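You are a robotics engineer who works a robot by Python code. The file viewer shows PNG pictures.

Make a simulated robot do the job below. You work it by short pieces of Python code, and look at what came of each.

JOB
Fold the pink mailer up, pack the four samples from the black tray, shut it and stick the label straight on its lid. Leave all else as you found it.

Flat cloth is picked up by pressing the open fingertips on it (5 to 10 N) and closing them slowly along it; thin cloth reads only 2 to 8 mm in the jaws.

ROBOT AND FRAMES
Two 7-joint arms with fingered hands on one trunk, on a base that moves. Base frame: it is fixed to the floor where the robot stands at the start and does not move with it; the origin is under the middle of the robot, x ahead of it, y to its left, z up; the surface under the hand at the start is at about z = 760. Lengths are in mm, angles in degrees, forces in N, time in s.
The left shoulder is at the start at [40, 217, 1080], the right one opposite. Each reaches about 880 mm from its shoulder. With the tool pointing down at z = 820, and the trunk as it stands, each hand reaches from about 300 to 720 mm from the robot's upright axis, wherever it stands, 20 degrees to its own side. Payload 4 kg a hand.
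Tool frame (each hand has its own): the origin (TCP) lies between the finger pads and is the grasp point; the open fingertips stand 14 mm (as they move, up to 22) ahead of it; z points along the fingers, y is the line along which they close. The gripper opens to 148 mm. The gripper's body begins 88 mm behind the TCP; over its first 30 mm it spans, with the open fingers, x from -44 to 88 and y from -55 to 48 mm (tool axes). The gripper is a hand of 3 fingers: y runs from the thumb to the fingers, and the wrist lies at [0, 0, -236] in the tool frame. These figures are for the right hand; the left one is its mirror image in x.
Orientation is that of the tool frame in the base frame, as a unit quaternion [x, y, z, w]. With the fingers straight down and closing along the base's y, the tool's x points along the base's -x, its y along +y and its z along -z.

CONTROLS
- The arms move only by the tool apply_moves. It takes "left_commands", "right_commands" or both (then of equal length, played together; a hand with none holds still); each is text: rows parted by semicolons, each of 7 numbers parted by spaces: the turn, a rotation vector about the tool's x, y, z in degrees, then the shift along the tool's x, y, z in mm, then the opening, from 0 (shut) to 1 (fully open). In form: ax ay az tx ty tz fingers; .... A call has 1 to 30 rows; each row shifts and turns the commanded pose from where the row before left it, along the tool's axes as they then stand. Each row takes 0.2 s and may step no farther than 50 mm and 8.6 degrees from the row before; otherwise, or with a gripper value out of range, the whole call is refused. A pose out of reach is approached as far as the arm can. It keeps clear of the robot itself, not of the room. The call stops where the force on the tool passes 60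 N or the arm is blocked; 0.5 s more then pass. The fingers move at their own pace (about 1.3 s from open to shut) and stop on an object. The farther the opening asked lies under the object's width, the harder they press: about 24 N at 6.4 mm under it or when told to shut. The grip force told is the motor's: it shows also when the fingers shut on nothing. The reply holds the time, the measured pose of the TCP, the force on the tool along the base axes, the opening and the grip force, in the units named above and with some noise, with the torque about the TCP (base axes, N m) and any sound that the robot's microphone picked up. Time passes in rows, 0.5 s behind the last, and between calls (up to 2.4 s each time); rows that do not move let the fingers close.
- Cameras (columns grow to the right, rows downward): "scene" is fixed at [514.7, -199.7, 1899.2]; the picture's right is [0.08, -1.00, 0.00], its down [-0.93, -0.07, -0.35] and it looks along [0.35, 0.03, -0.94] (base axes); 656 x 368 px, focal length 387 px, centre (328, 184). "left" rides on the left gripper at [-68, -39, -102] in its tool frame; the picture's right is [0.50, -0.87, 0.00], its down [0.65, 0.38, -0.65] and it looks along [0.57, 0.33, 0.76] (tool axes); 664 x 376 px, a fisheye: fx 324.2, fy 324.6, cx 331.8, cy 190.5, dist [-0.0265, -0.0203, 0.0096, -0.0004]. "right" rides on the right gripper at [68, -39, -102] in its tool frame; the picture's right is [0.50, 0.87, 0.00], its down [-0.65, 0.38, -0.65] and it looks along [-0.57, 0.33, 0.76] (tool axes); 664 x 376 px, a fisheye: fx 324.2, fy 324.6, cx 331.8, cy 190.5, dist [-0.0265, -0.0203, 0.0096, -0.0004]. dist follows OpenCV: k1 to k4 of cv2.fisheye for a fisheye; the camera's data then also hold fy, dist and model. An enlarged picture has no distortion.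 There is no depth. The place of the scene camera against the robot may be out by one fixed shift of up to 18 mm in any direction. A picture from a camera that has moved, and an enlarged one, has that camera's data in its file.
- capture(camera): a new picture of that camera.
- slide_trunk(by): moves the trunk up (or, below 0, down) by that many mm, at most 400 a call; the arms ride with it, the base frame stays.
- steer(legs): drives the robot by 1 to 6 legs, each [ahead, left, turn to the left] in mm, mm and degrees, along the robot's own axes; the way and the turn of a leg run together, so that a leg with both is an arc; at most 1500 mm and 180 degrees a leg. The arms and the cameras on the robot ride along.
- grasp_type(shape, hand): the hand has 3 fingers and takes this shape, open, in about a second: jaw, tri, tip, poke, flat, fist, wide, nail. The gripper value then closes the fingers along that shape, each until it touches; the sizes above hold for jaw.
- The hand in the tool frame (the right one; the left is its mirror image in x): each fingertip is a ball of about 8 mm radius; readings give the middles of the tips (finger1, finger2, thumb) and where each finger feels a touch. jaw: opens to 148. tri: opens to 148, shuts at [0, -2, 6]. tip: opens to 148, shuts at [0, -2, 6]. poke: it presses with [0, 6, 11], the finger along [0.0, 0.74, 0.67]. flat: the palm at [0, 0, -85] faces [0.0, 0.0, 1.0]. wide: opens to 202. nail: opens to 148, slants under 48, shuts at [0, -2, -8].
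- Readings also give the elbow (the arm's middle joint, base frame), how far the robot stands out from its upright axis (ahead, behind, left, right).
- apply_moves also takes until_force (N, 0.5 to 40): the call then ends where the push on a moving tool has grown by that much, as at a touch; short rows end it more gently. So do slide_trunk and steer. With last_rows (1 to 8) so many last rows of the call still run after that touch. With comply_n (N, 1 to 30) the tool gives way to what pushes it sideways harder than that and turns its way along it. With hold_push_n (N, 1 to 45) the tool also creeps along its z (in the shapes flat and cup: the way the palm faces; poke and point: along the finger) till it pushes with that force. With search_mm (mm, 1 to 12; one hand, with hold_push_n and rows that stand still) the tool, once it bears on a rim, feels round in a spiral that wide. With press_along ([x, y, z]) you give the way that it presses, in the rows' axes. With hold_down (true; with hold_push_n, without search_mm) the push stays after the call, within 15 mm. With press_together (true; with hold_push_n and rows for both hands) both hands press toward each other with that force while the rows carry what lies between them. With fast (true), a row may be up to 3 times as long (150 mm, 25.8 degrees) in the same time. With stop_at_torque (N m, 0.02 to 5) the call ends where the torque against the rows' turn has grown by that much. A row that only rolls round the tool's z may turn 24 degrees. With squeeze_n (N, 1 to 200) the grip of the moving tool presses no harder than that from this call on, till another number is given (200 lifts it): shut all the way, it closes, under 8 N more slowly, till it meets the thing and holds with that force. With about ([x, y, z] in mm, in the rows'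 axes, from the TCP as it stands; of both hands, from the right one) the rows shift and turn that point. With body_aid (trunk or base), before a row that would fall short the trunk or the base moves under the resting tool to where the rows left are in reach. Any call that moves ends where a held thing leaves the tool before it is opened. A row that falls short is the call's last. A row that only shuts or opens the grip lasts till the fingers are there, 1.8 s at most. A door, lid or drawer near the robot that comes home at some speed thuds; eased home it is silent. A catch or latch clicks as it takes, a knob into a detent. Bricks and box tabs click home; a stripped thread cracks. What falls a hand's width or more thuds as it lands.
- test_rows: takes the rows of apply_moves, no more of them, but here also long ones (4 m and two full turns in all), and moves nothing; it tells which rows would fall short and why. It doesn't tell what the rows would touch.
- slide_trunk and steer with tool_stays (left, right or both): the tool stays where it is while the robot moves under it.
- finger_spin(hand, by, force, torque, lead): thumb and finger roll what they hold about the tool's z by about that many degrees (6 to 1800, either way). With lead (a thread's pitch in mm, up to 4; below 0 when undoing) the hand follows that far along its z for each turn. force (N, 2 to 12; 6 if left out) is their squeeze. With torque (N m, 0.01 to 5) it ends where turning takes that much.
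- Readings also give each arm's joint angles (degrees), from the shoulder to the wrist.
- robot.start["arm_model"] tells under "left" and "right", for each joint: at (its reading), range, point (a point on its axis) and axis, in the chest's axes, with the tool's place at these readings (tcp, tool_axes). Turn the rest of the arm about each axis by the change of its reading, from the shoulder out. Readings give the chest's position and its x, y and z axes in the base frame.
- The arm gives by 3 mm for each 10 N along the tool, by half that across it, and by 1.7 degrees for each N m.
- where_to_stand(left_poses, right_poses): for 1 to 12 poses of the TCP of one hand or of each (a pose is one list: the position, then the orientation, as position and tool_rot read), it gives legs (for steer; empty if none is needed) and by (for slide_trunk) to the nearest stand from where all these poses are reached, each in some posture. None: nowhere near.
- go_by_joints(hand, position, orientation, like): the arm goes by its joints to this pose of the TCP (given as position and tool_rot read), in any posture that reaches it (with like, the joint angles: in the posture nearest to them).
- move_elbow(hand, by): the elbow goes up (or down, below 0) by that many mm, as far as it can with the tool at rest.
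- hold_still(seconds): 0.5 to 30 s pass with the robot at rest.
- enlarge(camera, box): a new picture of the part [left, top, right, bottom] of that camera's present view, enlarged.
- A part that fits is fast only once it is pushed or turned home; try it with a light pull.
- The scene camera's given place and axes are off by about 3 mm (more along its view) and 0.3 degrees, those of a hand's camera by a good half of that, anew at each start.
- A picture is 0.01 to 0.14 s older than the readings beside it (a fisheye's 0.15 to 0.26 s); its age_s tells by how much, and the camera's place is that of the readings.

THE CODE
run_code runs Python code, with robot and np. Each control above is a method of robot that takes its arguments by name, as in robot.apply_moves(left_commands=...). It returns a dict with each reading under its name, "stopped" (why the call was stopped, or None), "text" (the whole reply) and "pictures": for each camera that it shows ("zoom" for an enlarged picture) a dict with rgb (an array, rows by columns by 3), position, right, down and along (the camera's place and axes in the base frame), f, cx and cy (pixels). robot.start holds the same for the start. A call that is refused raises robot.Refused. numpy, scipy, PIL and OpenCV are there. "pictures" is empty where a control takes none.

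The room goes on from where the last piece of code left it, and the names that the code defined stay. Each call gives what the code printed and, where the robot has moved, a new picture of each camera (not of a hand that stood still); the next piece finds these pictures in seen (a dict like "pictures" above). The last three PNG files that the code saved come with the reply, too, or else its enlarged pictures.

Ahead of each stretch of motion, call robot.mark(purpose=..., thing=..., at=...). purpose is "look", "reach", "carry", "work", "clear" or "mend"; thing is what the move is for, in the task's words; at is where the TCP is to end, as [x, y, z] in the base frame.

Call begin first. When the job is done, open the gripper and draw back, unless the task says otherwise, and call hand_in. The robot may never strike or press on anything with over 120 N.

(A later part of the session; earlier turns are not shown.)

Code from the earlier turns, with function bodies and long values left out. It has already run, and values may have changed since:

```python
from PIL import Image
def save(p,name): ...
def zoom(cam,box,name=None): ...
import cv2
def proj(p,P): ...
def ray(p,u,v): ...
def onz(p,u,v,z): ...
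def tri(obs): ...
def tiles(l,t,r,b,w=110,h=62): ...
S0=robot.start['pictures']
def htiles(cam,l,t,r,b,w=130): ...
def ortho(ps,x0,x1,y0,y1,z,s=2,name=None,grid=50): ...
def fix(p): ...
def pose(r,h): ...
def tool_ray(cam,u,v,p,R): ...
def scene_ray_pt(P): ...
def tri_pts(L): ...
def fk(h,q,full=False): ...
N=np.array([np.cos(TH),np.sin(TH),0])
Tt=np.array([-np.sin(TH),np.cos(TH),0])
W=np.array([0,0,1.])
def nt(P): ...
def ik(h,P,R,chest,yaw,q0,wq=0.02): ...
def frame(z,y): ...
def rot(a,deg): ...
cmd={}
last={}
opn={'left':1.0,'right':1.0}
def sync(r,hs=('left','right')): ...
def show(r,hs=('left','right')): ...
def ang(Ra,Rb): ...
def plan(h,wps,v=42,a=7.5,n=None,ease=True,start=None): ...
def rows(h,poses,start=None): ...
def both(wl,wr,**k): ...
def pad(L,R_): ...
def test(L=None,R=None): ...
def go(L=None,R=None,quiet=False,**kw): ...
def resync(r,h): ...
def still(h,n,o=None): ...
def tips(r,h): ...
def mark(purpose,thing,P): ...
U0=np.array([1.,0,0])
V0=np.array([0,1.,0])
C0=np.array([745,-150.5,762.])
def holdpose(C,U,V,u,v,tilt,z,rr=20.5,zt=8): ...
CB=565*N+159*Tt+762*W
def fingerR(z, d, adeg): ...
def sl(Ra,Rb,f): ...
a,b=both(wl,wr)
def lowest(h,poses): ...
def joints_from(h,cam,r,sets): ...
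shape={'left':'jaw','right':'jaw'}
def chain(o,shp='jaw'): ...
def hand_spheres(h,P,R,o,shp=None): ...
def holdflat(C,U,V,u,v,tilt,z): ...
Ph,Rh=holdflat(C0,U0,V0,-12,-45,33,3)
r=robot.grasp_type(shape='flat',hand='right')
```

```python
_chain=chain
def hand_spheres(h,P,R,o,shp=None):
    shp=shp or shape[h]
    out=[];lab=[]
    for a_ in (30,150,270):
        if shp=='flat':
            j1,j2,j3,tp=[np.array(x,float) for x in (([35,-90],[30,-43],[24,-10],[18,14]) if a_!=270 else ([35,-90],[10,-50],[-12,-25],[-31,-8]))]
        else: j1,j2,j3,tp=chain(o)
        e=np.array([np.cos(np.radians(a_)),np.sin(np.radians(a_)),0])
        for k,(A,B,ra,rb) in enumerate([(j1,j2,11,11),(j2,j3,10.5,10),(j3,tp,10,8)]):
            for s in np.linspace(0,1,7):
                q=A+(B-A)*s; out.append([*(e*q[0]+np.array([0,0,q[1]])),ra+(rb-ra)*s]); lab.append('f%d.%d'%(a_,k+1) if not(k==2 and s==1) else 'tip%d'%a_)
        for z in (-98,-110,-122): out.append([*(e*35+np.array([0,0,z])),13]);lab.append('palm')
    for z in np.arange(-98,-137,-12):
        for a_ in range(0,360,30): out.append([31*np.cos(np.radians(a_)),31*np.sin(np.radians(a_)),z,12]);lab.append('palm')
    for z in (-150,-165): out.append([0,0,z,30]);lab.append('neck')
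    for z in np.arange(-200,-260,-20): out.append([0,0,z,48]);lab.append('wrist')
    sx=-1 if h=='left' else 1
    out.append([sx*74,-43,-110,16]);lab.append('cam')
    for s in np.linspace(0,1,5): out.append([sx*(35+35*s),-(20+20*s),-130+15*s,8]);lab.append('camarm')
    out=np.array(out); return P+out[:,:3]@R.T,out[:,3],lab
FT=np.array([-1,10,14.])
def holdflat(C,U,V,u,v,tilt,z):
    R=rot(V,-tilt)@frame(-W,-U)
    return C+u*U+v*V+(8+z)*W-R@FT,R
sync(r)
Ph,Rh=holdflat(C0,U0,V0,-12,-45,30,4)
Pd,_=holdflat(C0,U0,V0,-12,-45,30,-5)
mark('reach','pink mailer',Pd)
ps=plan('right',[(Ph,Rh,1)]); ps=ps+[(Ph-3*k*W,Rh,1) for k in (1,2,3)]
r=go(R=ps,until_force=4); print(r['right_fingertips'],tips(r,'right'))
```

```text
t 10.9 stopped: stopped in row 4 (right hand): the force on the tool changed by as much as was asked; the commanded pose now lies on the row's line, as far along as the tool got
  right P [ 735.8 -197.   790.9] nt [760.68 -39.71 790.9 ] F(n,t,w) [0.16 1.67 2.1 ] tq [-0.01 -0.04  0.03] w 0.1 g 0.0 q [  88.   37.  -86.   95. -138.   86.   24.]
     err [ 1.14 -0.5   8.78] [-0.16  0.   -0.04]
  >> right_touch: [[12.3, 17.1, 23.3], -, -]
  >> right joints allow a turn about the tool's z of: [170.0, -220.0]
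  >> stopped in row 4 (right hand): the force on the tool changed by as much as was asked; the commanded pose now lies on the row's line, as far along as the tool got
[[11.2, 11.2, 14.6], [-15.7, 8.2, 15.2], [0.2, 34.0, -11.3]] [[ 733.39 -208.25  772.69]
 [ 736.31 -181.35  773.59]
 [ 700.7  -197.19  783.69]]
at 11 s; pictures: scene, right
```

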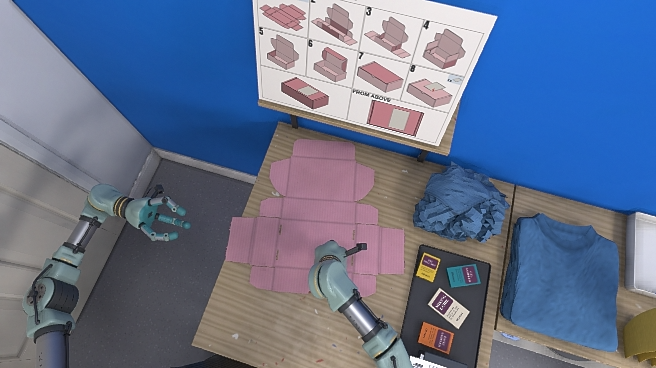

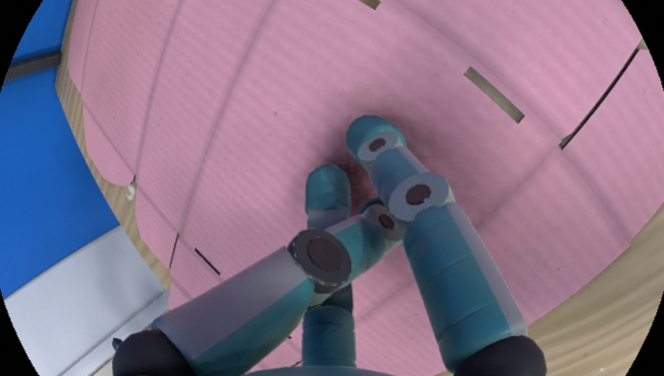

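```python
P0,R0=cmd['right']
def smooth(n):
    s=np.arange(1,n+1)/n; return s*s*(3-2*s)
ps=still('right',3)
for s in smooth(13):
    Rz=rot(W,-12*s); C=C0+(CB-C0)*s
    ps.append((C+Rz@(P0-C0),Rz@R0,1))
mark('carry','pink mailer',ps[-1][0])
r=go(R=ps,hold_push_n=12,press_along=list(np.round(R0.T@(-W),3)),hold_down=True); print(r['right_fingertips'],[nt(x) for x in tips(r,'right')])
def ortho_t(ps,n0,n1,t0,t1,z,s=2,name=None,grid=50):
    Rz=rot(W,12); q=[]
    for p in (ps if isinstance(ps,list) else [ps]):
        d=dict(p)
        for k in ('position','right','down','along'): d[k]=Rz@np.asarray(p[k],float)
        q.append(d)
    return ortho(q,n0,n1,t0,t1,z,s,name,grid)
def scene_box(pts,m=6):
    uv=proj(fix(S0['scene']),np.array(pts)); l,t=uv.min(0)-m; r_,b=uv.max(0)+m
    return [int(max(l,0)),int(max(t,0)),int(min(r_,656)),int(min(b,368))]
def NT(n,t,z): return n*N+t*Tt+z*W
def scene_map(n0,n1,t0,t1,z,s=2,name='a.png'):
    bx=scene_box([NT(n,t,z) for n in (n0,n1) for t in (t0,t1)])
    ps=[fix(zoom('scene',bx))]+[fix(p) for p in tiles(*bx)]
    ortho_t(ps,n0,n1,t0,t1,z,s,name); return ps
_=scene_map(390,950,-150,480,762,s=1.8)
```

```text
t 14.7 stopped: None
  right P [567.8  -6.9 791. ] nt [556.83 111.3  791.  ] F(n,t,w) [ 1.48 -2.14 14.  ] tq [-0.23  0.01  0.05] w 142.0 g 0.0 q [  94.   16.  -93.  129. -158.  122.   70.]
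     err [ 0.76 -1.14  0.62] [-0.38 -0.4   0.39]
  >> right_still pressing with: 12
  >> right_touch: [[11.5, 19.2, 22.4], [-15.9, 15.3, 24.1], -]
  >> right joints allow a turn about the tool's z of: [100.0, -310.0]
[[12.2, 13.4, 12.9], [-14.7, 8.5, 14.8], [0.2, 34.0, -11.3]] [array([551.89,  98.93, 773.18]), array([556.92, 125.87, 773.82]), array([521.79, 110.83, 783.5 ])]
at 15 s; pictures: scene, right, a.png
```

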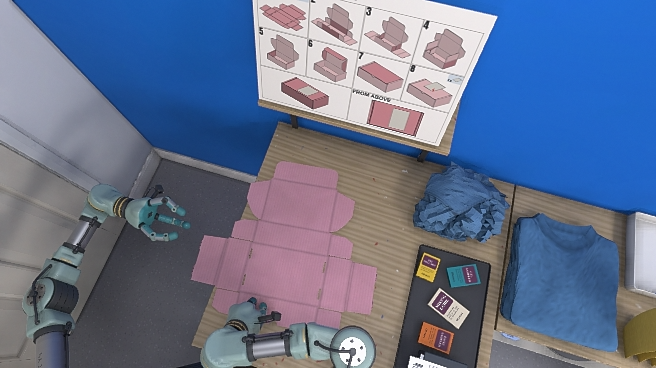

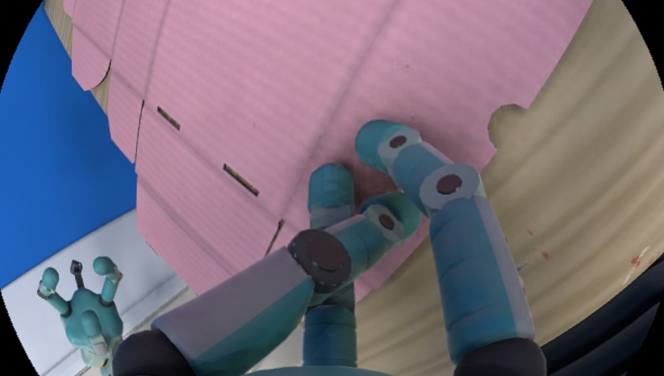

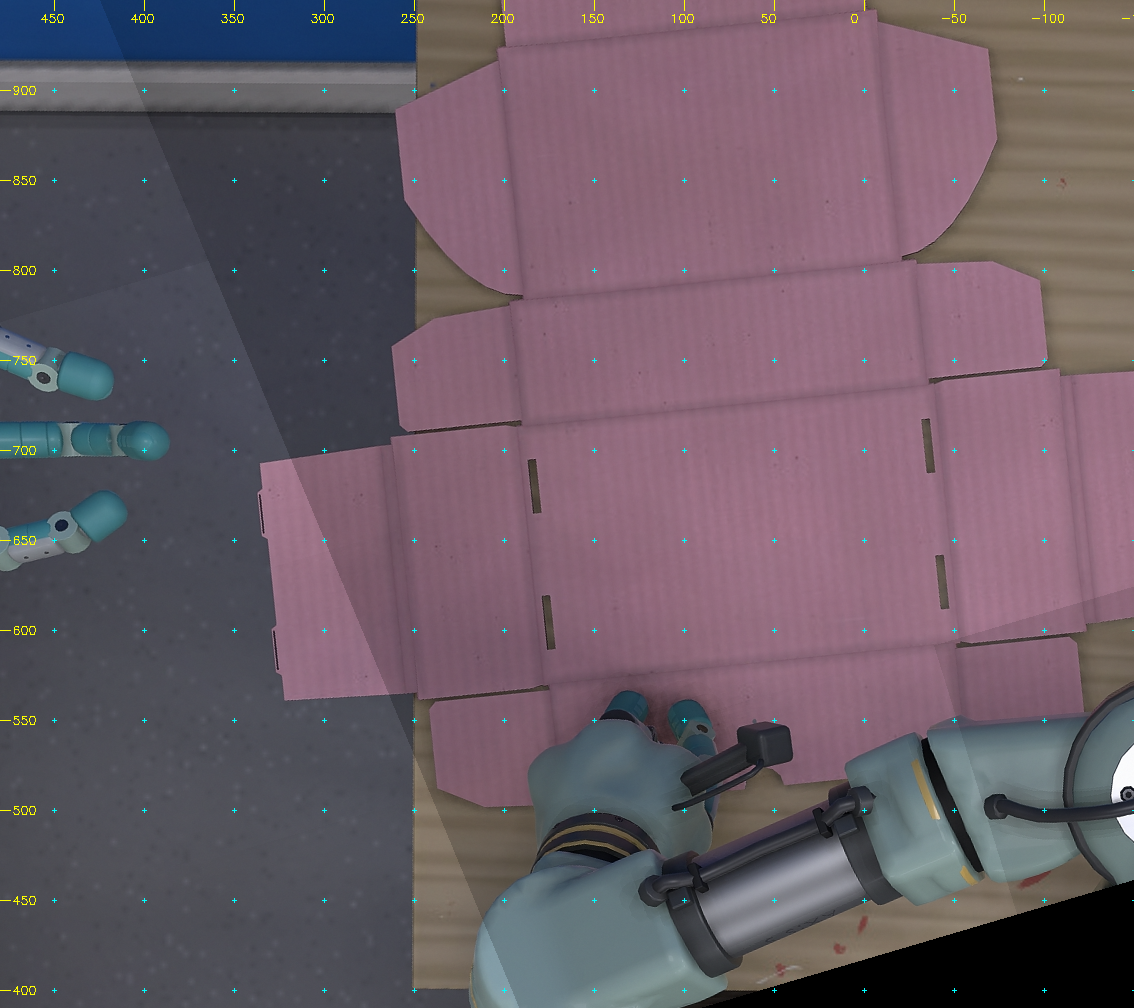

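```python
def boxframe(n,t,deg):
    Rz=rot(W,deg); return NT(n,t,762),Rz@N,Rz@Tt
C1,U1,V1=boxframe(653.5,70,5.9); C2,U2,V2=boxframe(612,163,1.5)
sync(r,['left'])
RL1=fingerR(-V1,-W,150); PL1=C1+30*U1+249*V1+2.5*W
wl=[(PL1+52*V1+12*W,RL1,.3),(PL1+25*V1+1*W,RL1,.27),(PL1,RL1,.25)]
Ph,Rh=holdflat(C2,U2,V2,-12,-45,30,14)
wr=[(cmd['right'][0]+12*W+3*N,None,1),(Ph,Rh,1)]
a,b=both(wl,wr,v=30); test(a,b); print(lowest('left',a))
mark('mend','pink mailer',PL1)
r=go(a,b)
```

```text
test 6 every row is in reach
left fingertips at the last pose, as now bent (base frame): [[710.0, 171.0, 729.0], [680.0, 174.0, 781.0], [740.0, 168.0, 781.0]]
right fingertips at the last pose, as now bent (base frame): [[605.0, -23.0, 781.0], [614.0, 3.0, 781.0], [577.0, -5.0, 791.0]]
[(762, 'f150.1', 424), (735, 'f150.1', 420), (715, 'f150.1', 416), (702, 'f150.1', 404), (698, 'f150.1', 375), (698, 'f150.1', 362)]
t 17.0 stopped: None
  left P [712.5 176.  764.6] nt [660.34 320.29 764.6 ] F(n,t,w) [-0.63  0.07  0.5 ] tq [-0.01 -0.   -0.01] w 37.6 g 0.1 q [ 50.  48. -61.  68. -42.  82. -67.]
     err [ 2.44 -1.    0.1 ] [ 0.01 -0.3  -0.18]
  right P [613.5 -12.  799.3] nt [602.59 115.82 799.3 ] F(n,t,w) [ 0.45 -0.21 -0.5 ] tq [ 0.02 -0.01 -0.02] w 0.0 g 0.1 q [  97.   17.  -96.  120. -150.  110.   68.]
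     err [-0.47 -0.85 -1.82] [ 0.16  0.43 -0.31]
  >> left joints allow a turn about the tool's z of: [110.0, -280.0]
  >> right joints allow a turn about the tool's z of: [120.0, -290.0]
at 17 s; pictures: scene, right, left
```

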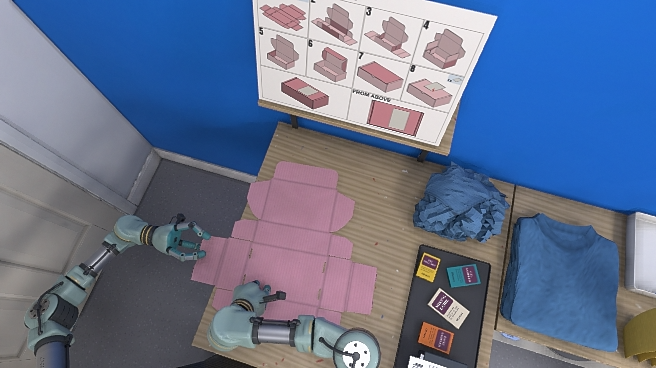

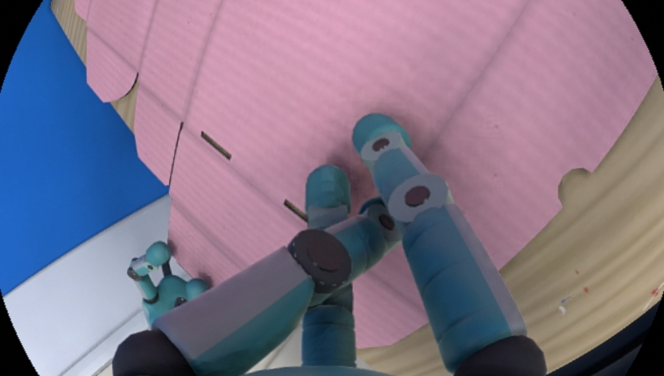

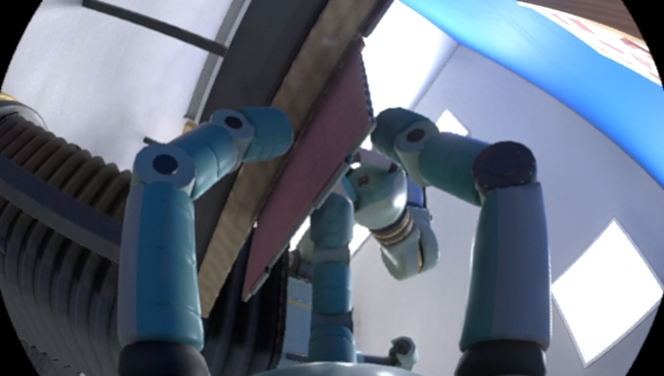

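```python
mark('mend','pink mailer',cmd['left'][0])
r=go(L=still('left',1,0.0),squeeze_n=15); print(r['left_fingertips'],[nt(x) for x in tips(r,'left')])
```

```text
t 19.0 stopped: None
  left P [712.6 176.  764.3] nt [660.44 320.31 764.3 ] F(n,t,w) [-0.11 -0.94  0.  ] tq [ 0.02  0.02 -0.02] w 3.6 g 14.6 q [ 50.  48. -61.  68. -42.  82. -67.]
     err [ 2.54 -1.   -0.2 ] [ 0.01 -0.3  -0.18]
  >> left_mean force: [0.08, 0.06, 0.33]
  >> left_touch: [[-4.2, 2.1, 5.1], [2.4, 2.5, 5.5], [-1.3, -4.4, 5.0]]
  >> right_mean force: [0.05, -0.32, -0.08]
  >> left joints allow a turn about the tool's z of: [110.0, -280.0]
[[-8.2, 4.2, 4.5], [5.9, 2.2, 5.1], [1.0, -8.5, 5.2]] [array([661.39, 315.89, 755.1 ]), array([656.09, 314.75, 768.28]), array([667.75, 315.82, 769.45])]
at 19 s; pictures: scene, left
```

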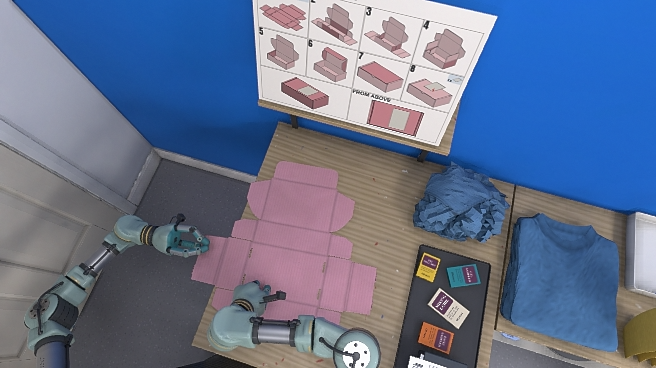

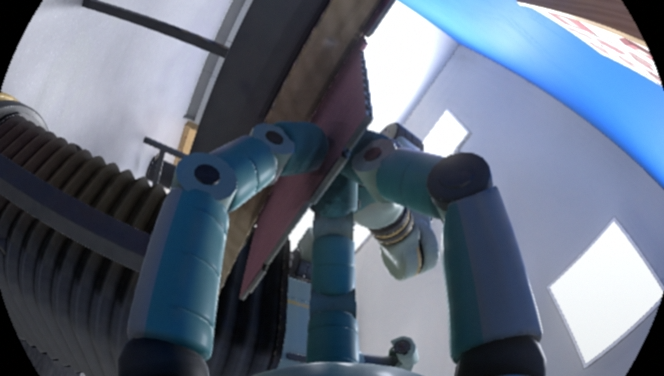

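```python
P0,R0=cmd['left']; ps=[]
for s in smooth(7):
    Rz=rot(W,-4.4*s); C=C1+(C2-C1)*s
    ps.append((C+Rz@(P0-C1),Rz@R0,0))
mark('carry','pink mailer',ps[-1][0])
r=go(L=ps)
_=scene_map(420,950,-150,480,762,s=1.8)
R1=htiles('right',60,0,560,330); ortho_t([seen['right']]+R1,450,800,0,450,762,s=2.5,name='b.png')
```

```text
t 21.0 stopped: None
  left P [708.3 272.7 763.1] nt [636.12 414.   763.1 ] F(n,t,w) [ 0.18 -0.37 -0.2 ] tq [ 0.01 -0.02  0.04] w 3.8 g 10.8 q [ 53.  51. -64.  53. -51. 109. -82.]
     err [ 0.91  1.14 -1.4 ] [-0.15 -0.08  0.18]
  >> left_touch: [[-5.2, 1.6, 6.3], -, [-0.7, -3.8, 4.8]]
  >> left joints allow a turn about the tool's z of: [90.0, -280.0]
at 21 s; pictures: scene, left, a.png, b.png
```

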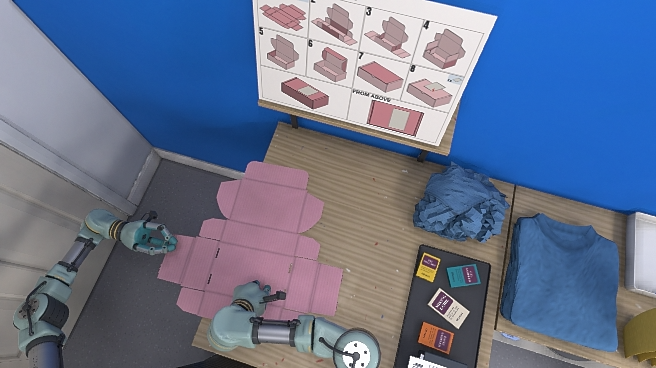

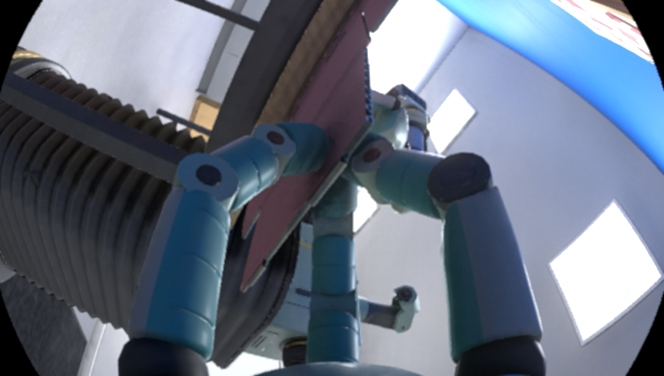

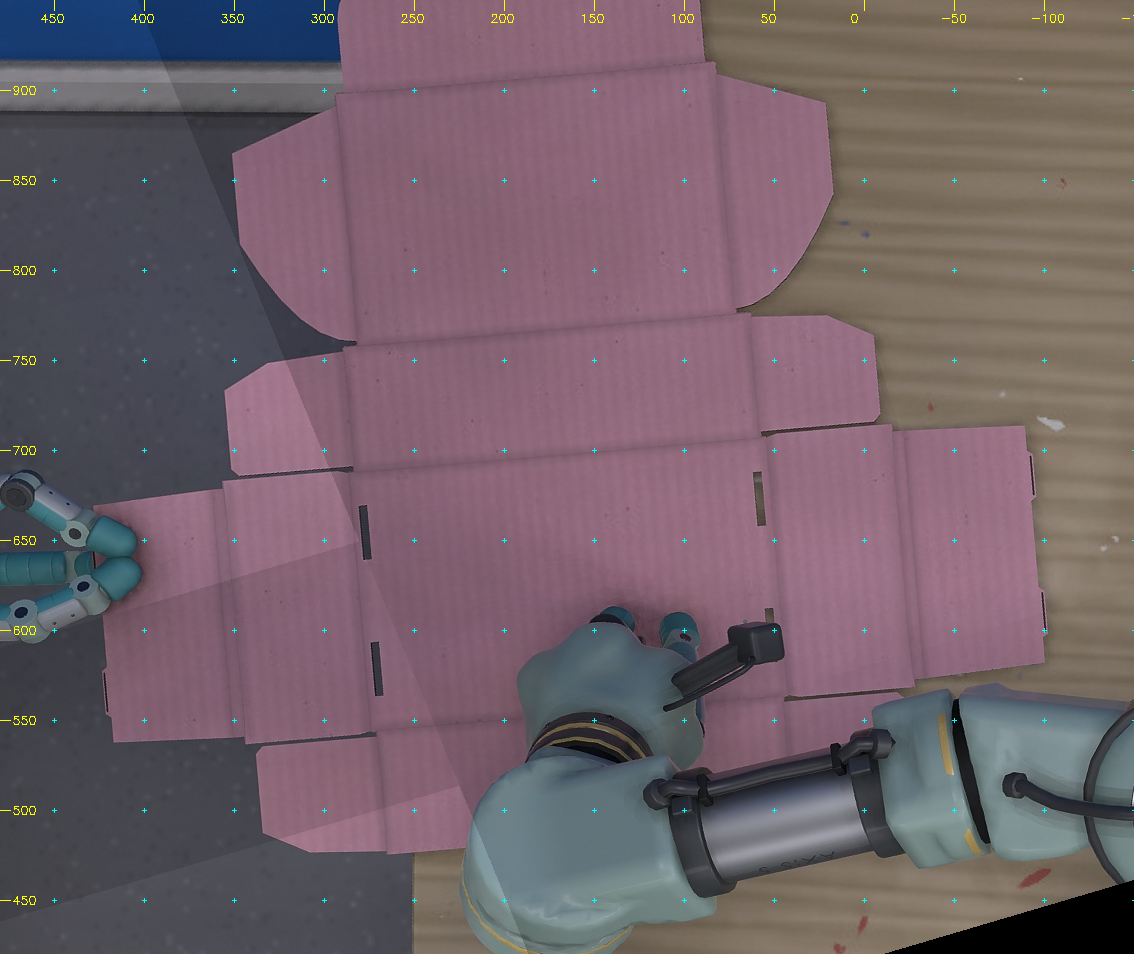

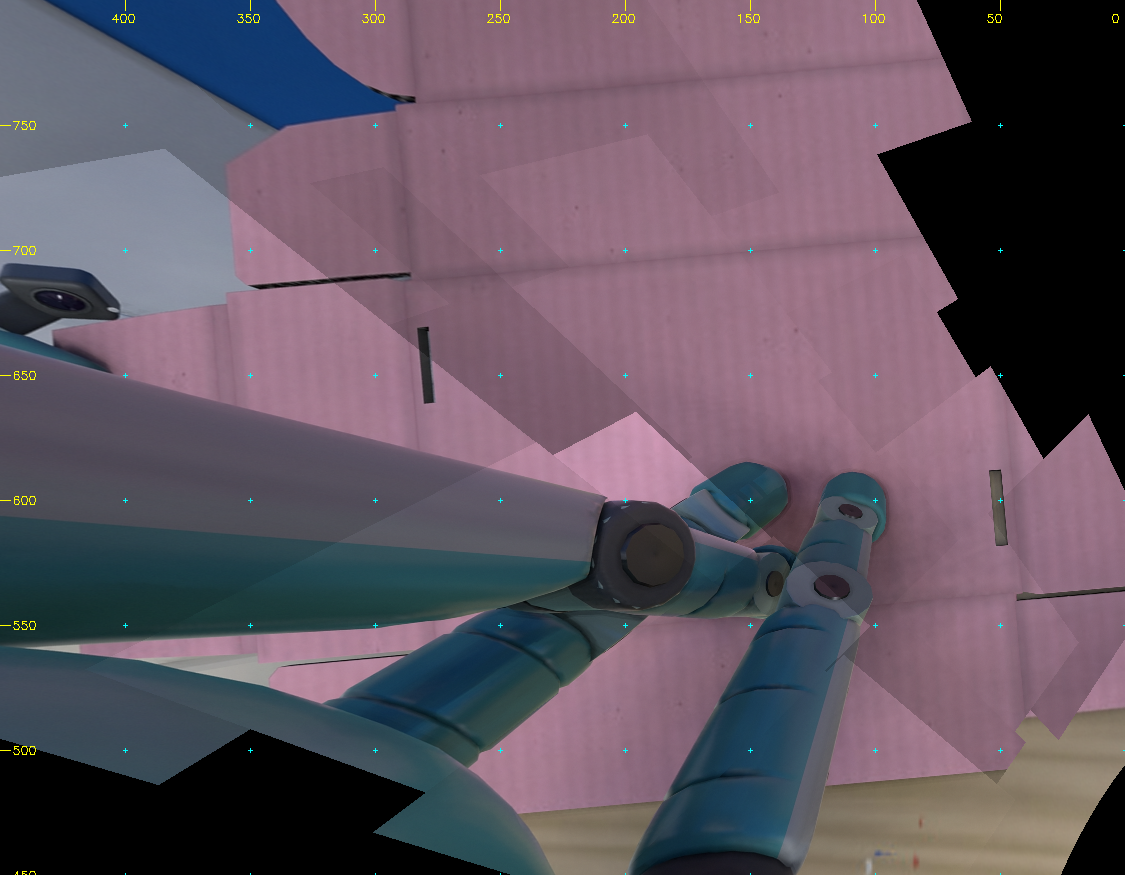

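```python
from matplotlib.path import Path as _P
```

```text
Traceback (most recent call last):
  File "code23", line 1, in <module>
    from matplotlib.path import Path as _P
ModuleNotFoundError: No module named 'matplotlib'
at 21 s; pictures: none, as the robot has not moved
```

```python
C,U,V=boxframe(625.6,165,4.85)
def B(u,v,w=0): return C+u*U+v*V+(w-1)*W      # w=0 is the board's mid plane
def tobox(P): d=np.asarray(P)-B(0,0,0); return np.stack([d@U,d@V,d@W],-1)
A0=dict(fw=0,bw=0,flE=0,frE=0,blE=0,brE=0,lid=0,lF=0,rF=0,tuck=0,lo=0,ls=0,li=0,ro=0,rs=0,ri=0)
def panels(A):
    A={**A0,**A}; out={}
    def fold(d,n,a): a=np.radians(a); return d*np.cos(a)+n*np.sin(a),n*np.cos(a)-d*np.sin(a)
    out['floor']=(B(0,0),U,V,[(-72,-116),(72,-116),(72,116),(-72,116)])
    for k,sg in (('f',-1),('b',1)):
        d,n=fold(sg*U,W,A[k+'w']); o=B(sg*72,0)
        out[k+'w']=(o,d,V,[(0,-113.5),(70,-113.5),(70,113.5),(0,113.5)])
        for s,sv in (('l',1),('r',-1)):
            e,_=fold(sv*V,n,A[k+s+'E']); out[k+s+'E']=(o+sv*113.5*V,e,d,[(0,3),(67,3),(67,52),(43,64),(0,67)])
        if k=='b':
            o2=o+70*d; d2,n2=fold(d,n,A['lid']); out['lid']=(o2,d2,V,[(0,-106),(141,-106),(141,106),(0,106)])
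            for s,sv in (('l',1),('r',-1)):
                e,_=fold(sv*V,n2,A[s+'F']); out[s+'F']=(o2+sv*106*V,e,d2,[(0,2),(22,10),(43,33),(60,62),(60,113),(0,134)])
            d3,_=fold(d2,n2,A['tuck']); out['tuck']=(o2+141*d2,d3,V,[(0,-100),(48,-100),(64,-84),(64,84),(48,100),(0,100)])
    for s,sv in (('l',1),('r',-1)):
        o=B(0,sv*116.5); d,n=fold(sv*V,W,A[s+'o']); out[s+'o']=(o,d,U,[(0,-73.5),(70,-73.5),(70,73.5),(0,73.5)])
        o=o+70*d; d,n=fold(d,n,A[s+'s']); out[s+'s']=(o,d,U,[(0,-69),(7,-69),(7,69),(0,69)])
        o=o+7*d; d,n=fold(d,n,A[s+'i']); out[s+'i']=(o,d,U,[(0,-69),(68,-66),(68,66),(0,69)])
    return out
def pdist(c,pan):
    o,e1,e2,poly=pan; d=c-o; x=np.stack([d@e1,d@e2],1); hN=d@np.cross(e1,e2); poly=np.array(poly,float)
    dm=np.full(len(c),1e9); ins=np.ones(len(c),bool); sgn=None
    ar=np.sum(poly[:,0]*np.roll(poly[:,1],-1)-poly[:,1]*np.roll(poly[:,0],-1))
    for a_,b_ in zip(poly,np.roll(poly,-1,0)):
        e=b_-a_; t=np.clip((x-a_)@e/(e@e),0,1); dm=np.minimum(dm,np.linalg.norm(x-a_-t[:,None]*e,axis=1))
        ins&=np.sign(ar)*(e[0]*(x[:,1]-a_[1])-e[1]*(x[:,0]-a_[0]))>=0
    dm[ins]=0; return np.hypot(dm,hN)-1
def tdist(c):
    d=np.stack([np.maximum(399-c@N,0),np.maximum(c@Tt-250,0),np.maximum(c[:,2]-760,0)],1); return np.linalg.norm(d,axis=1)
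def clear(h,P,R,o,A,thr=8,shp=None,skip=(),other=None):
    c,rad,lab=hand_spheres(h,P,R,o,shp); res=[]
    ds={k:pdist(c,p)-rad for k,p in panels(A).items()}; ds['table']=tdist(c)-rad
    if other is not None:
        c2,r2,_=hand_spheres(*other); ds['hand']=(np.linalg.norm(c[:,None]-c2[None],axis=2)-r2[None]).min(1)-rad
    for k,d in ds.items():
        d=np.array([99 if l in skip else x for x,l in zip(d,lab)]); i=np.argmin(d)
        if d[i]<thr: res.append('%s:%s %.0f'%(k,lab[i],d[i]))
    return res
def tipvec(o,adeg): rr=8+74*o; return np.array([rr*np.cos(np.radians(adeg)),rr*np.sin(np.radians(adeg)),6.])
def wallpose(sg,th,roll,o,adeg,rad=58,v=110,off=10,pitch=0):
    ax=-sg*V; Rw=rot(ax,th)
    tip=B(sg*72,v)+Rw@(sg*rad*U-off*W)
    R=rot(ax,roll)@rot(U,pitch)@fingerR(-V,-W,adeg)
    return tip-R@tipvec(o,adeg),R,o
Ph,Rh=holdflat(C,U,V,-12,-45,30,2.5)
for o in (.2,):
  for th,roll in [(0,0),(30,28),(60,56),(90,84),(110,104),(120,114),(120,124),(120,134)]:
    P,R,_=wallpose(1,th,roll,o,150,rad=60)
    print(o,th,roll,clear('left',P,R,o,dict(bw=th),skip=('tip150','f150.3')),'| R',clear('right',Ph,Rh,1,dict(bw=th),skip=('tip30','tip150','f30.3','f150.3')))
```

```text
0.2 0 0 [] | R []
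0.2 30 28 [] | R []
0.2 60 56 [] | R []
0.2 90 84 ['lo:f30.1 6'] | R []
0.2 110 104 ['lo:f30.1 -10', 'ls:f30.1 1', 'li:f30.1 3'] | R []
0.2 120 114 ['floor:f30.2 4', 'lo:f30.1 -12', 'ls:f30.1 -6', 'li:f30.1 -4'] | R ['lid:cam 3', 'rF:cam -3', 'tuck:wrist 8']
0.2 120 124 ['floor:f30.3 2', 'lo:f30.1 -12', 'ls:f30.1 -9', 'li:f30.1 -7'] | R ['lid:cam 3', 'rF:cam -3', 'tuck:wrist 8']
0.2 120 134 ['floor:f30.3 0', 'lo:f30.2 -11', 'ls:f30.1 -11', 'li:f30.1 -8'] | R ['lid:cam 3', 'rF:cam -3', 'tuck:wrist 8']
at 21 s; pictures: none, as the robot has not moved
```

```python
def wallpose(sg,th,roll,o,adeg,rad=60,v=110,off=10.5,phi=0):
    ax=-sg*V; Rw=rot(ax,th)
    tip=B(sg*72,v)+Rw@(sg*rad*U-off*W)
    R=rot(Rw@W,-sg*phi)@rot(ax,roll)@fingerR(-V,-W,adeg)
    return tip-R@tipvec(o,adeg),R,o
def bw_pose(th): return wallpose(1,th,th*0.95,.22,150,phi=22*np.clip((th-20)/85,0,1))
for th in (0,30,60,90,105,115,125):
    P,R,o=bw_pose(th); print(th,tobox(B(0,0)+R[:,2]),clear('left',P,R,o,dict(bw=th),skip=('tip150','f150.3')))
P0,R0=cmd['left']; Pb,Rb,ob=bw_pose(-4)
wl=[(P0+4*V,R0,.16),(P0+32*V+12*U,R0,.22),(P0+34*V+60*U,sl(R0,Rb,.5),.22),(Pb+128*V+14*U,Rb,.22),(Pb+80*V+4*U,Rb,.22),(Pb,Rb,.22)]
a=plan('left',wl,v=36)
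for p in a: print(tobox(p[0]),round(p[2],2),clear('left',*p,{}))
test(a+[bw_pose(t) for t in range(4,121,8)])
```

```text
0 [-0. -1.  0.] []
30 [-0.04 -1.   -0.02] []
60 [-0.09 -0.98 -0.16] []
90 [-0.   -0.95 -0.31] []
105 [ 0.1  -0.93 -0.36] []
115 [ 0.16 -0.93 -0.34] ['lo:f30.1 4']
125 [ 0.21 -0.93 -0.31] ['lo:f30.1 -7', 'ls:f30.1 4']
[ 30.77 247.19   3.5 ] 0.1 ['li:tip30 2']
[ 35.32 267.33   3.5 ] 0.21 ['li:tip270 6']
[ 62.58 279.52   3.5 ] 0.22 []
[ 98.32 279.01   3.74] 0.22 []
[133.87 262.2    7.73] 0.22 []
[146.42 235.46   9.57] 0.22 []
[137.4  200.41   9.57] 0.22 []
[133.85 166.2    9.57] 0.22 ['blE:tip150 6']
[132.4  131.66   9.57] 0.22 ['blE:tip150 6']
[132.73 116.     9.57] 0.22 ['bw:tip150 6', 'blE:tip150 6']
test 25 left hand would fall short: row 4, 5 (row 4: the arm is stretched; short by 32.0 mm and 1.0 degrees; another posture of the arm reaches the last pose; with body_aid the robot looks for a place from which the rows are in reach)
left fingertips at the last pose, as now bent (base frame): [[701.0, 135.0, 814.0], [690.0, 139.0, 804.0], [686.0, 136.0, 815.0]]
at 21 s; pictures: scene
```

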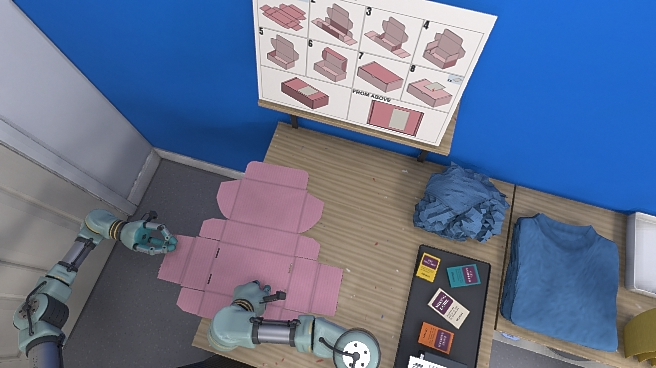

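```python
Pb,Rb,ob=bw_pose(-6)
wl=[(B(36,248,5),R0,.18),(B(80,218,7),rot(W,7)@Rb,.22),(B(124,165,7.5),rot(W,4)@Rb,.22),(Pb,Rb,.22)]
a=plan('left',wl,v=34)
for p in a: print(tobox(p[0]),round(p[2],2),clear('left',*p,{}))
test(a+[bw_pose(t) for t in range(2,121,8)])
sync(last['r'],['right'])
Ph,Rh=holdflat(C,U,V,-12,-45,30,3.5)
mark('reach','pink mailer',Ph)
r=go(R=plan('right',[(Ph+4*W+3*Tt*0,Rh,1),(Ph,Rh,1)],v=12),quiet=True)
r=go(R=still('right',4),hold_push_n=20,press_along=list(np.round(Rh.T@(-W),3)),hold_down=True); print([tobox(x) for x in tips(r,'right')])
```

```text
[ 31.87 247.23   4.16] 0.1 ['li:tip150 2']
[ 39.45 246.92   5.35] 0.19 ['li:tip270 7']
[ 66.59 228.98   6.63] 0.22 []
[ 91.35 207.9    7.18] 0.22 []
[113.53 185.31   7.43] 0.22 ['blE:tip150 8']
[125.3  159.34   7.5 ] 0.22 ['blE:tip150 8']
[130.97 130.05   7.48] 0.22 ['blE:tip150 8']
[132.99 116.     7.45] 0.22 ['bw:tip150 8']
test 23 every row is in reach
left fingertips at the last pose, as now bent (base frame): [[703.0, 134.0, 815.0], [692.0, 138.0, 806.0], [688.0, 135.0, 816.0]]
t 23.5 stopped: None
  right P [628.6 -13.  789.8] nt [617.57 117.98 789.8 ] F(n,t,w) [-4.91 -4.32 18.4 ] tq [-0.24  0.14 -0.08] w 142.2 g 0.0 q [  95.   18.  -96.  118. -151.  105.   64.]
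     err [-1.65  0.03 -0.82] [-0.1  -0.06 -0.01]
  >> left_mean force: [1.63, 0.75, 0.06]
  >> left_touch: [[-4.7, 2.2, 4.7], -, -]
  >> right_mean force: [-5.11, -2.05, 14.63]
  >> right_still pressing with: 20
  >> right_touch: [[10.9, 14.6, 22.1], [-16.6, 11.8, 22.9], -]
  >> right joints allow a turn about the tool's z of: [120.0, -290.0]
[array([-11.86, -57.2 ,  12.83]), array([-10.5 , -30.9 ,  12.65]), array([-47.07, -46.38,  21.55])]
at 23 s; pictures: scene, right
```

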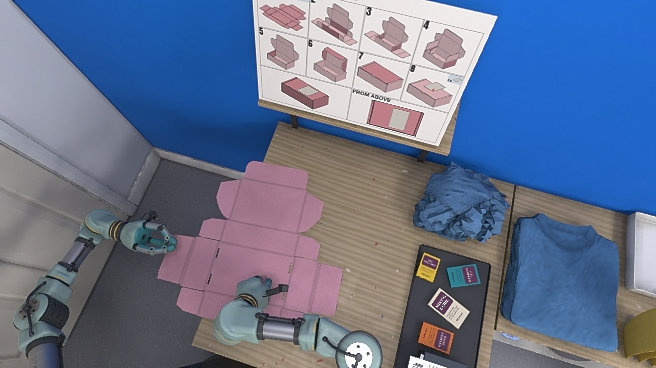

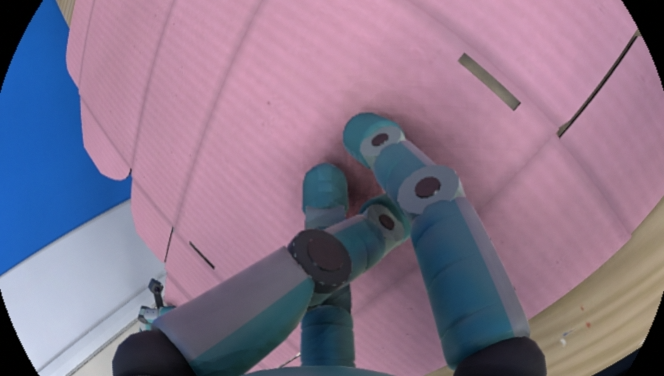

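```python
sync(last['r'],['left'])
a=plan('left',wl,v=34)
mark('reach','pink mailer back wall',a[-1][0]); r=go(L=a)
ps=[bw_pose(t) for t in (-2,4,11,19,27,35,43,50)]
mark('work','pink mailer back wall',ps[-1][0]); r=go(L=ps); print(r['right_ft_force'])
def look(pts,name='a.png',m=8):
    p=fix(zoom('scene',scene_box(pts,m))); save(p,name); return p
def overlay(p,A,name,keys=None):
    im=np.ascontiguousarray(np.asarray(p['rgb']).astype('uint8')).copy()
    for k,(o,e1,e2,poly) in panels(A).items():
        if keys and k not in keys: continue
        poly=np.array(poly,float); pts=np.concatenate([np.linspace(x,y,8) for x,y in zip(poly,np.roll(poly,-1,0))])
        P=o+pts[:,:1]*e1+pts[:,1:]*e2
        if ((P-p['position'])@p['along']).min()<5: continue
        cv2.polylines(im,[np.round(proj(p,P)*16).astype('int32')],True,(0,255,0),1,cv2.LINE_AA,4)
    Image.fromarray(im).save(name)
p=look([B(-150,280),B(-150,-280),B(300,280,100),B(300,-280,100)]); overlay(p,dict(bw=50),'a.png')
```

```text
t 25.7 stopped: None
  left P [793.2 127.9 769.3] nt [749.27 290.02 769.3 ] F(n,t,w) [ 0.45  0.3  -0.2 ] tq [-0.03 -0.03  0.  ] w 33.1 g 0.1 q [ 64.  27. -67.  28. -53. 105. -73.]
     err [ 0.58 -1.97  0.85] [ 0.34  0.15 -0.11]
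  >> right_still pressing with: 20
  >> right_touch: [[10.9, 15.6, 21.5], [-14.8, 14.5, 22.8], -]
  >> left joints allow a turn about the tool's z of: [100.0, -250.0]
t 27.9 stopped: None
  left P [761.1 134.4 816.2] nt [716.52 289.7  816.2 ] F(n,t,w) [ 1.69  1.69 -5.4 ] tq [0.07 0.04 0.05] w 32.2 g 0.1 q [  64.   37.  -60.   53.  -59.   95. -108.]
     err [ 0.01  0.77 -1.03] [ 0.37 -0.3  -0.1 ]
  >> left_touch: [[-14.4, 9.0, 5.3], -, -]
  >> right_still pressing with: 20
  >> right_touch: [[12.2, 18.8, 23.2], -, -]
  >> left joints allow a turn about the tool's z of: [60.0, -310.0]
[1.0, -0.2, 19.4]
at 28 s; pictures: scene, right, left, a.png
```

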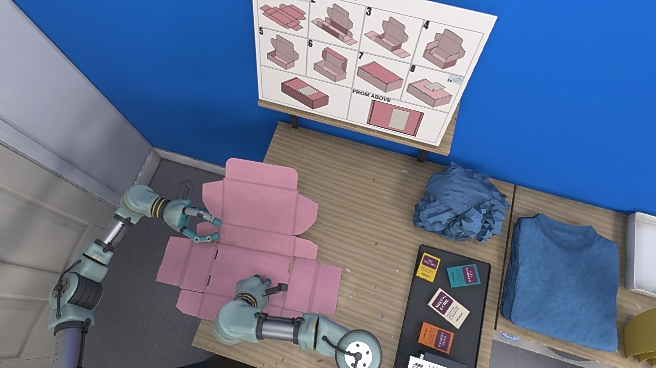

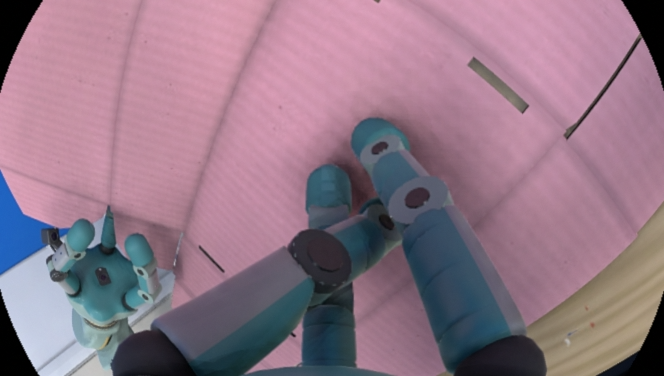

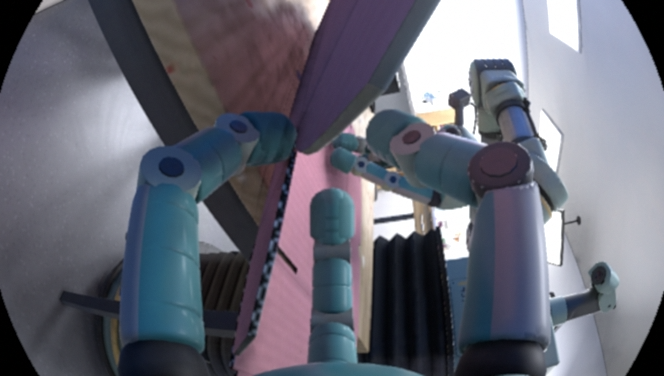

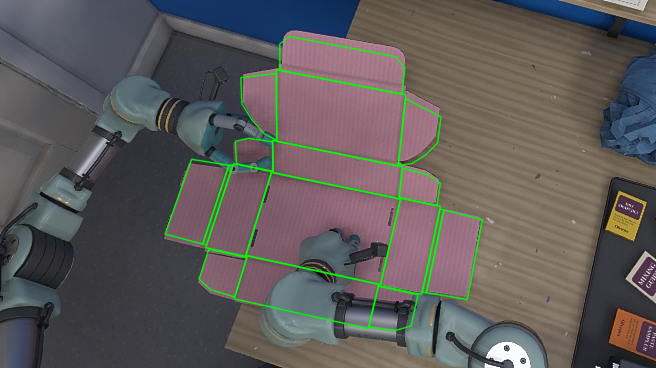

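```python
z=zoom('left',[200,0,460,376]); overlay(z,dict(bw=50),'a.png',keys=('bw','lo','li','floor','lid')); save(z,'b.png')
ps_=scene_map(470,900,-120,450,762,s=2,name='c.png')
```

```text
at 28 s; pictures: a.png, b.png, c.png
```

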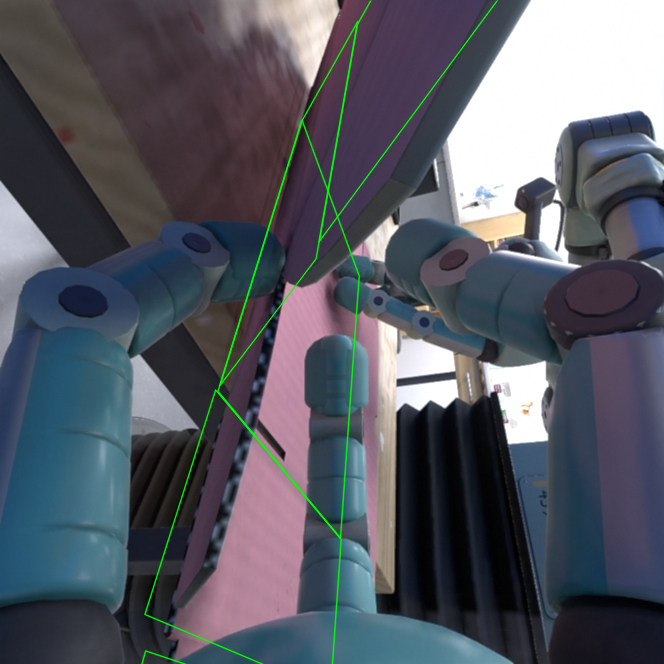

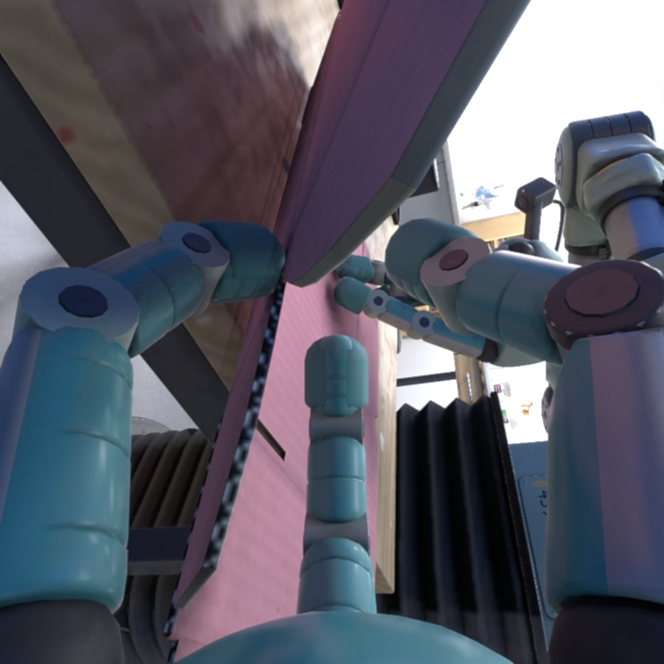

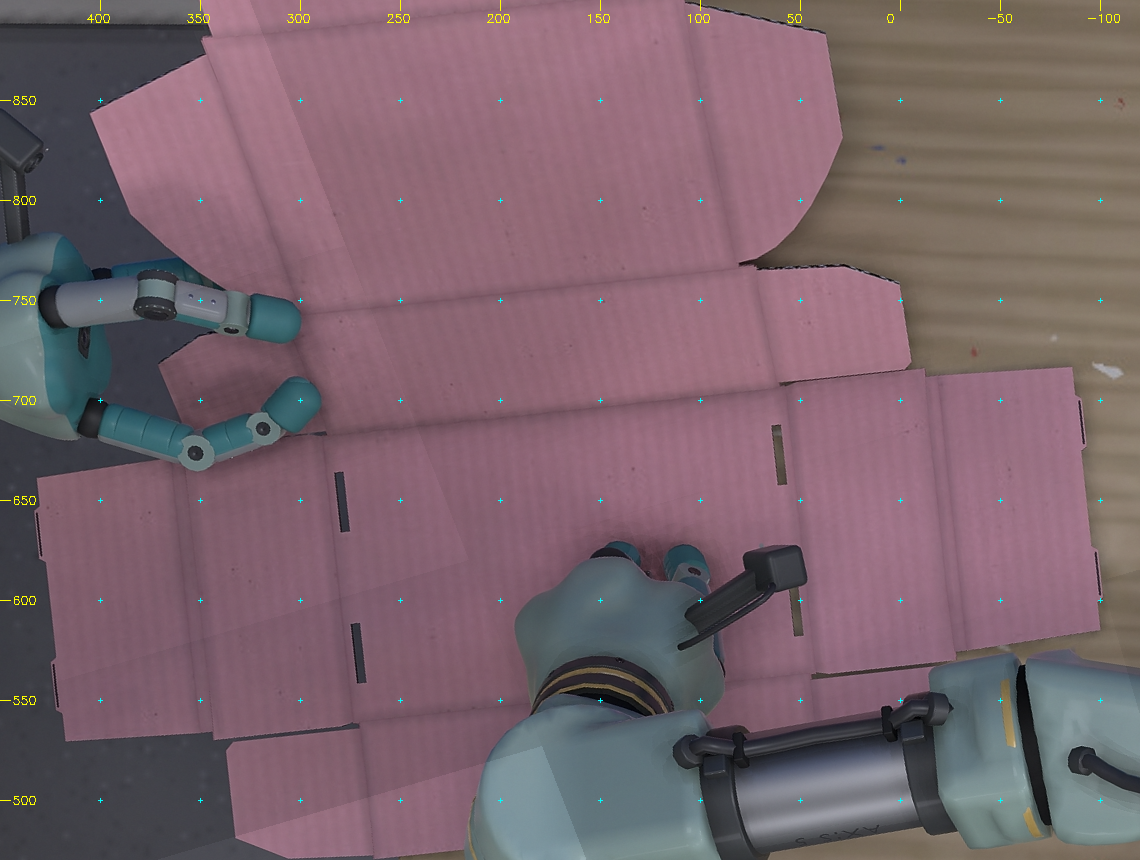

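```python
mark('work','pink mailer floor',cmd['right'][0])
resync(last['r'],'right')
r=go(R=still('right',4),hold_push_n=38,press_along=list(np.round(cmd['right'][1].T@(-W),3)),hold_down=True); print(r['right_fingertips'],r['left_ft_force'])
C,U,V=boxframe(623,165.3,6.0)
sync(r,['left'])
ps=[bw_pose(t) for t in (55,62,70,78,85)]
mark('work','pink mailer back wall',ps[-1][0]); r=go(L=ps); print(r['right_ft_force'])
ps_=scene_map(470,900,-120,450,762,s=2,name='c.png')
```

```text
t 29.3 stopped: None
  right P [626.2 -11.9 789.7] nt [614.99 118.55 789.7 ] F(n,t,w) [-6.75 -3.38 35.8 ] tq [-0.47  0.15 -0.01] w 142.2 g 0.1 q [  95.   18.  -96.  118. -152.  106.   64.]
     err [-5.98  0.02  2.7 ] [-0.17 -0.15 -0.04]
  >> left_mean force: [1.9, 1.9, -4.61]
  >> left_touch: [[-15.4, 7.0, 5.9], -, -]
  >> right_mean force: [-4.33, -1.63, 32.15]
  >> right_still pressing with: 38
  >> right_touch: [[11.2, 15.8, 23.2], [-16.4, 13.0, 22.4], -]
  >> right joints allow a turn about the tool's z of: [120.0, -290.0]
[[11.6, 9.5, 12.8], [-16.0, 7.1, 15.5], [0.2, 34.0, -11.3]] [0.4, 1.7, -4.3]
t 30.9 stopped: None
  left P [717.1 137.5 829.7] nt [672.84 283.59 829.7 ] F(n,t,w) [ 4.46 -0.79 -0.1 ] tq [-0.03  0.    0.04] w 32.5 g 0.0 q [  61.   48.  -58.   81.  -63.   74. -116.]
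     err [-2.22 -2.57  4.29] [-0.37  0.08  0.25]
  >> left_touch: [[-15.6, 7.9, 5.7], -, -]
  >> right_still pressing with: 38
  >> right_touch: [[11.3, 15.5, 22.1], [-16.7, 13.5, 23.0], -]
  >> left joints allow a turn about the tool's z of: [60.0, -330.0]
[-5.8, -2.6, 37.2]
at 31 s; pictures: scene, left, c.png
```

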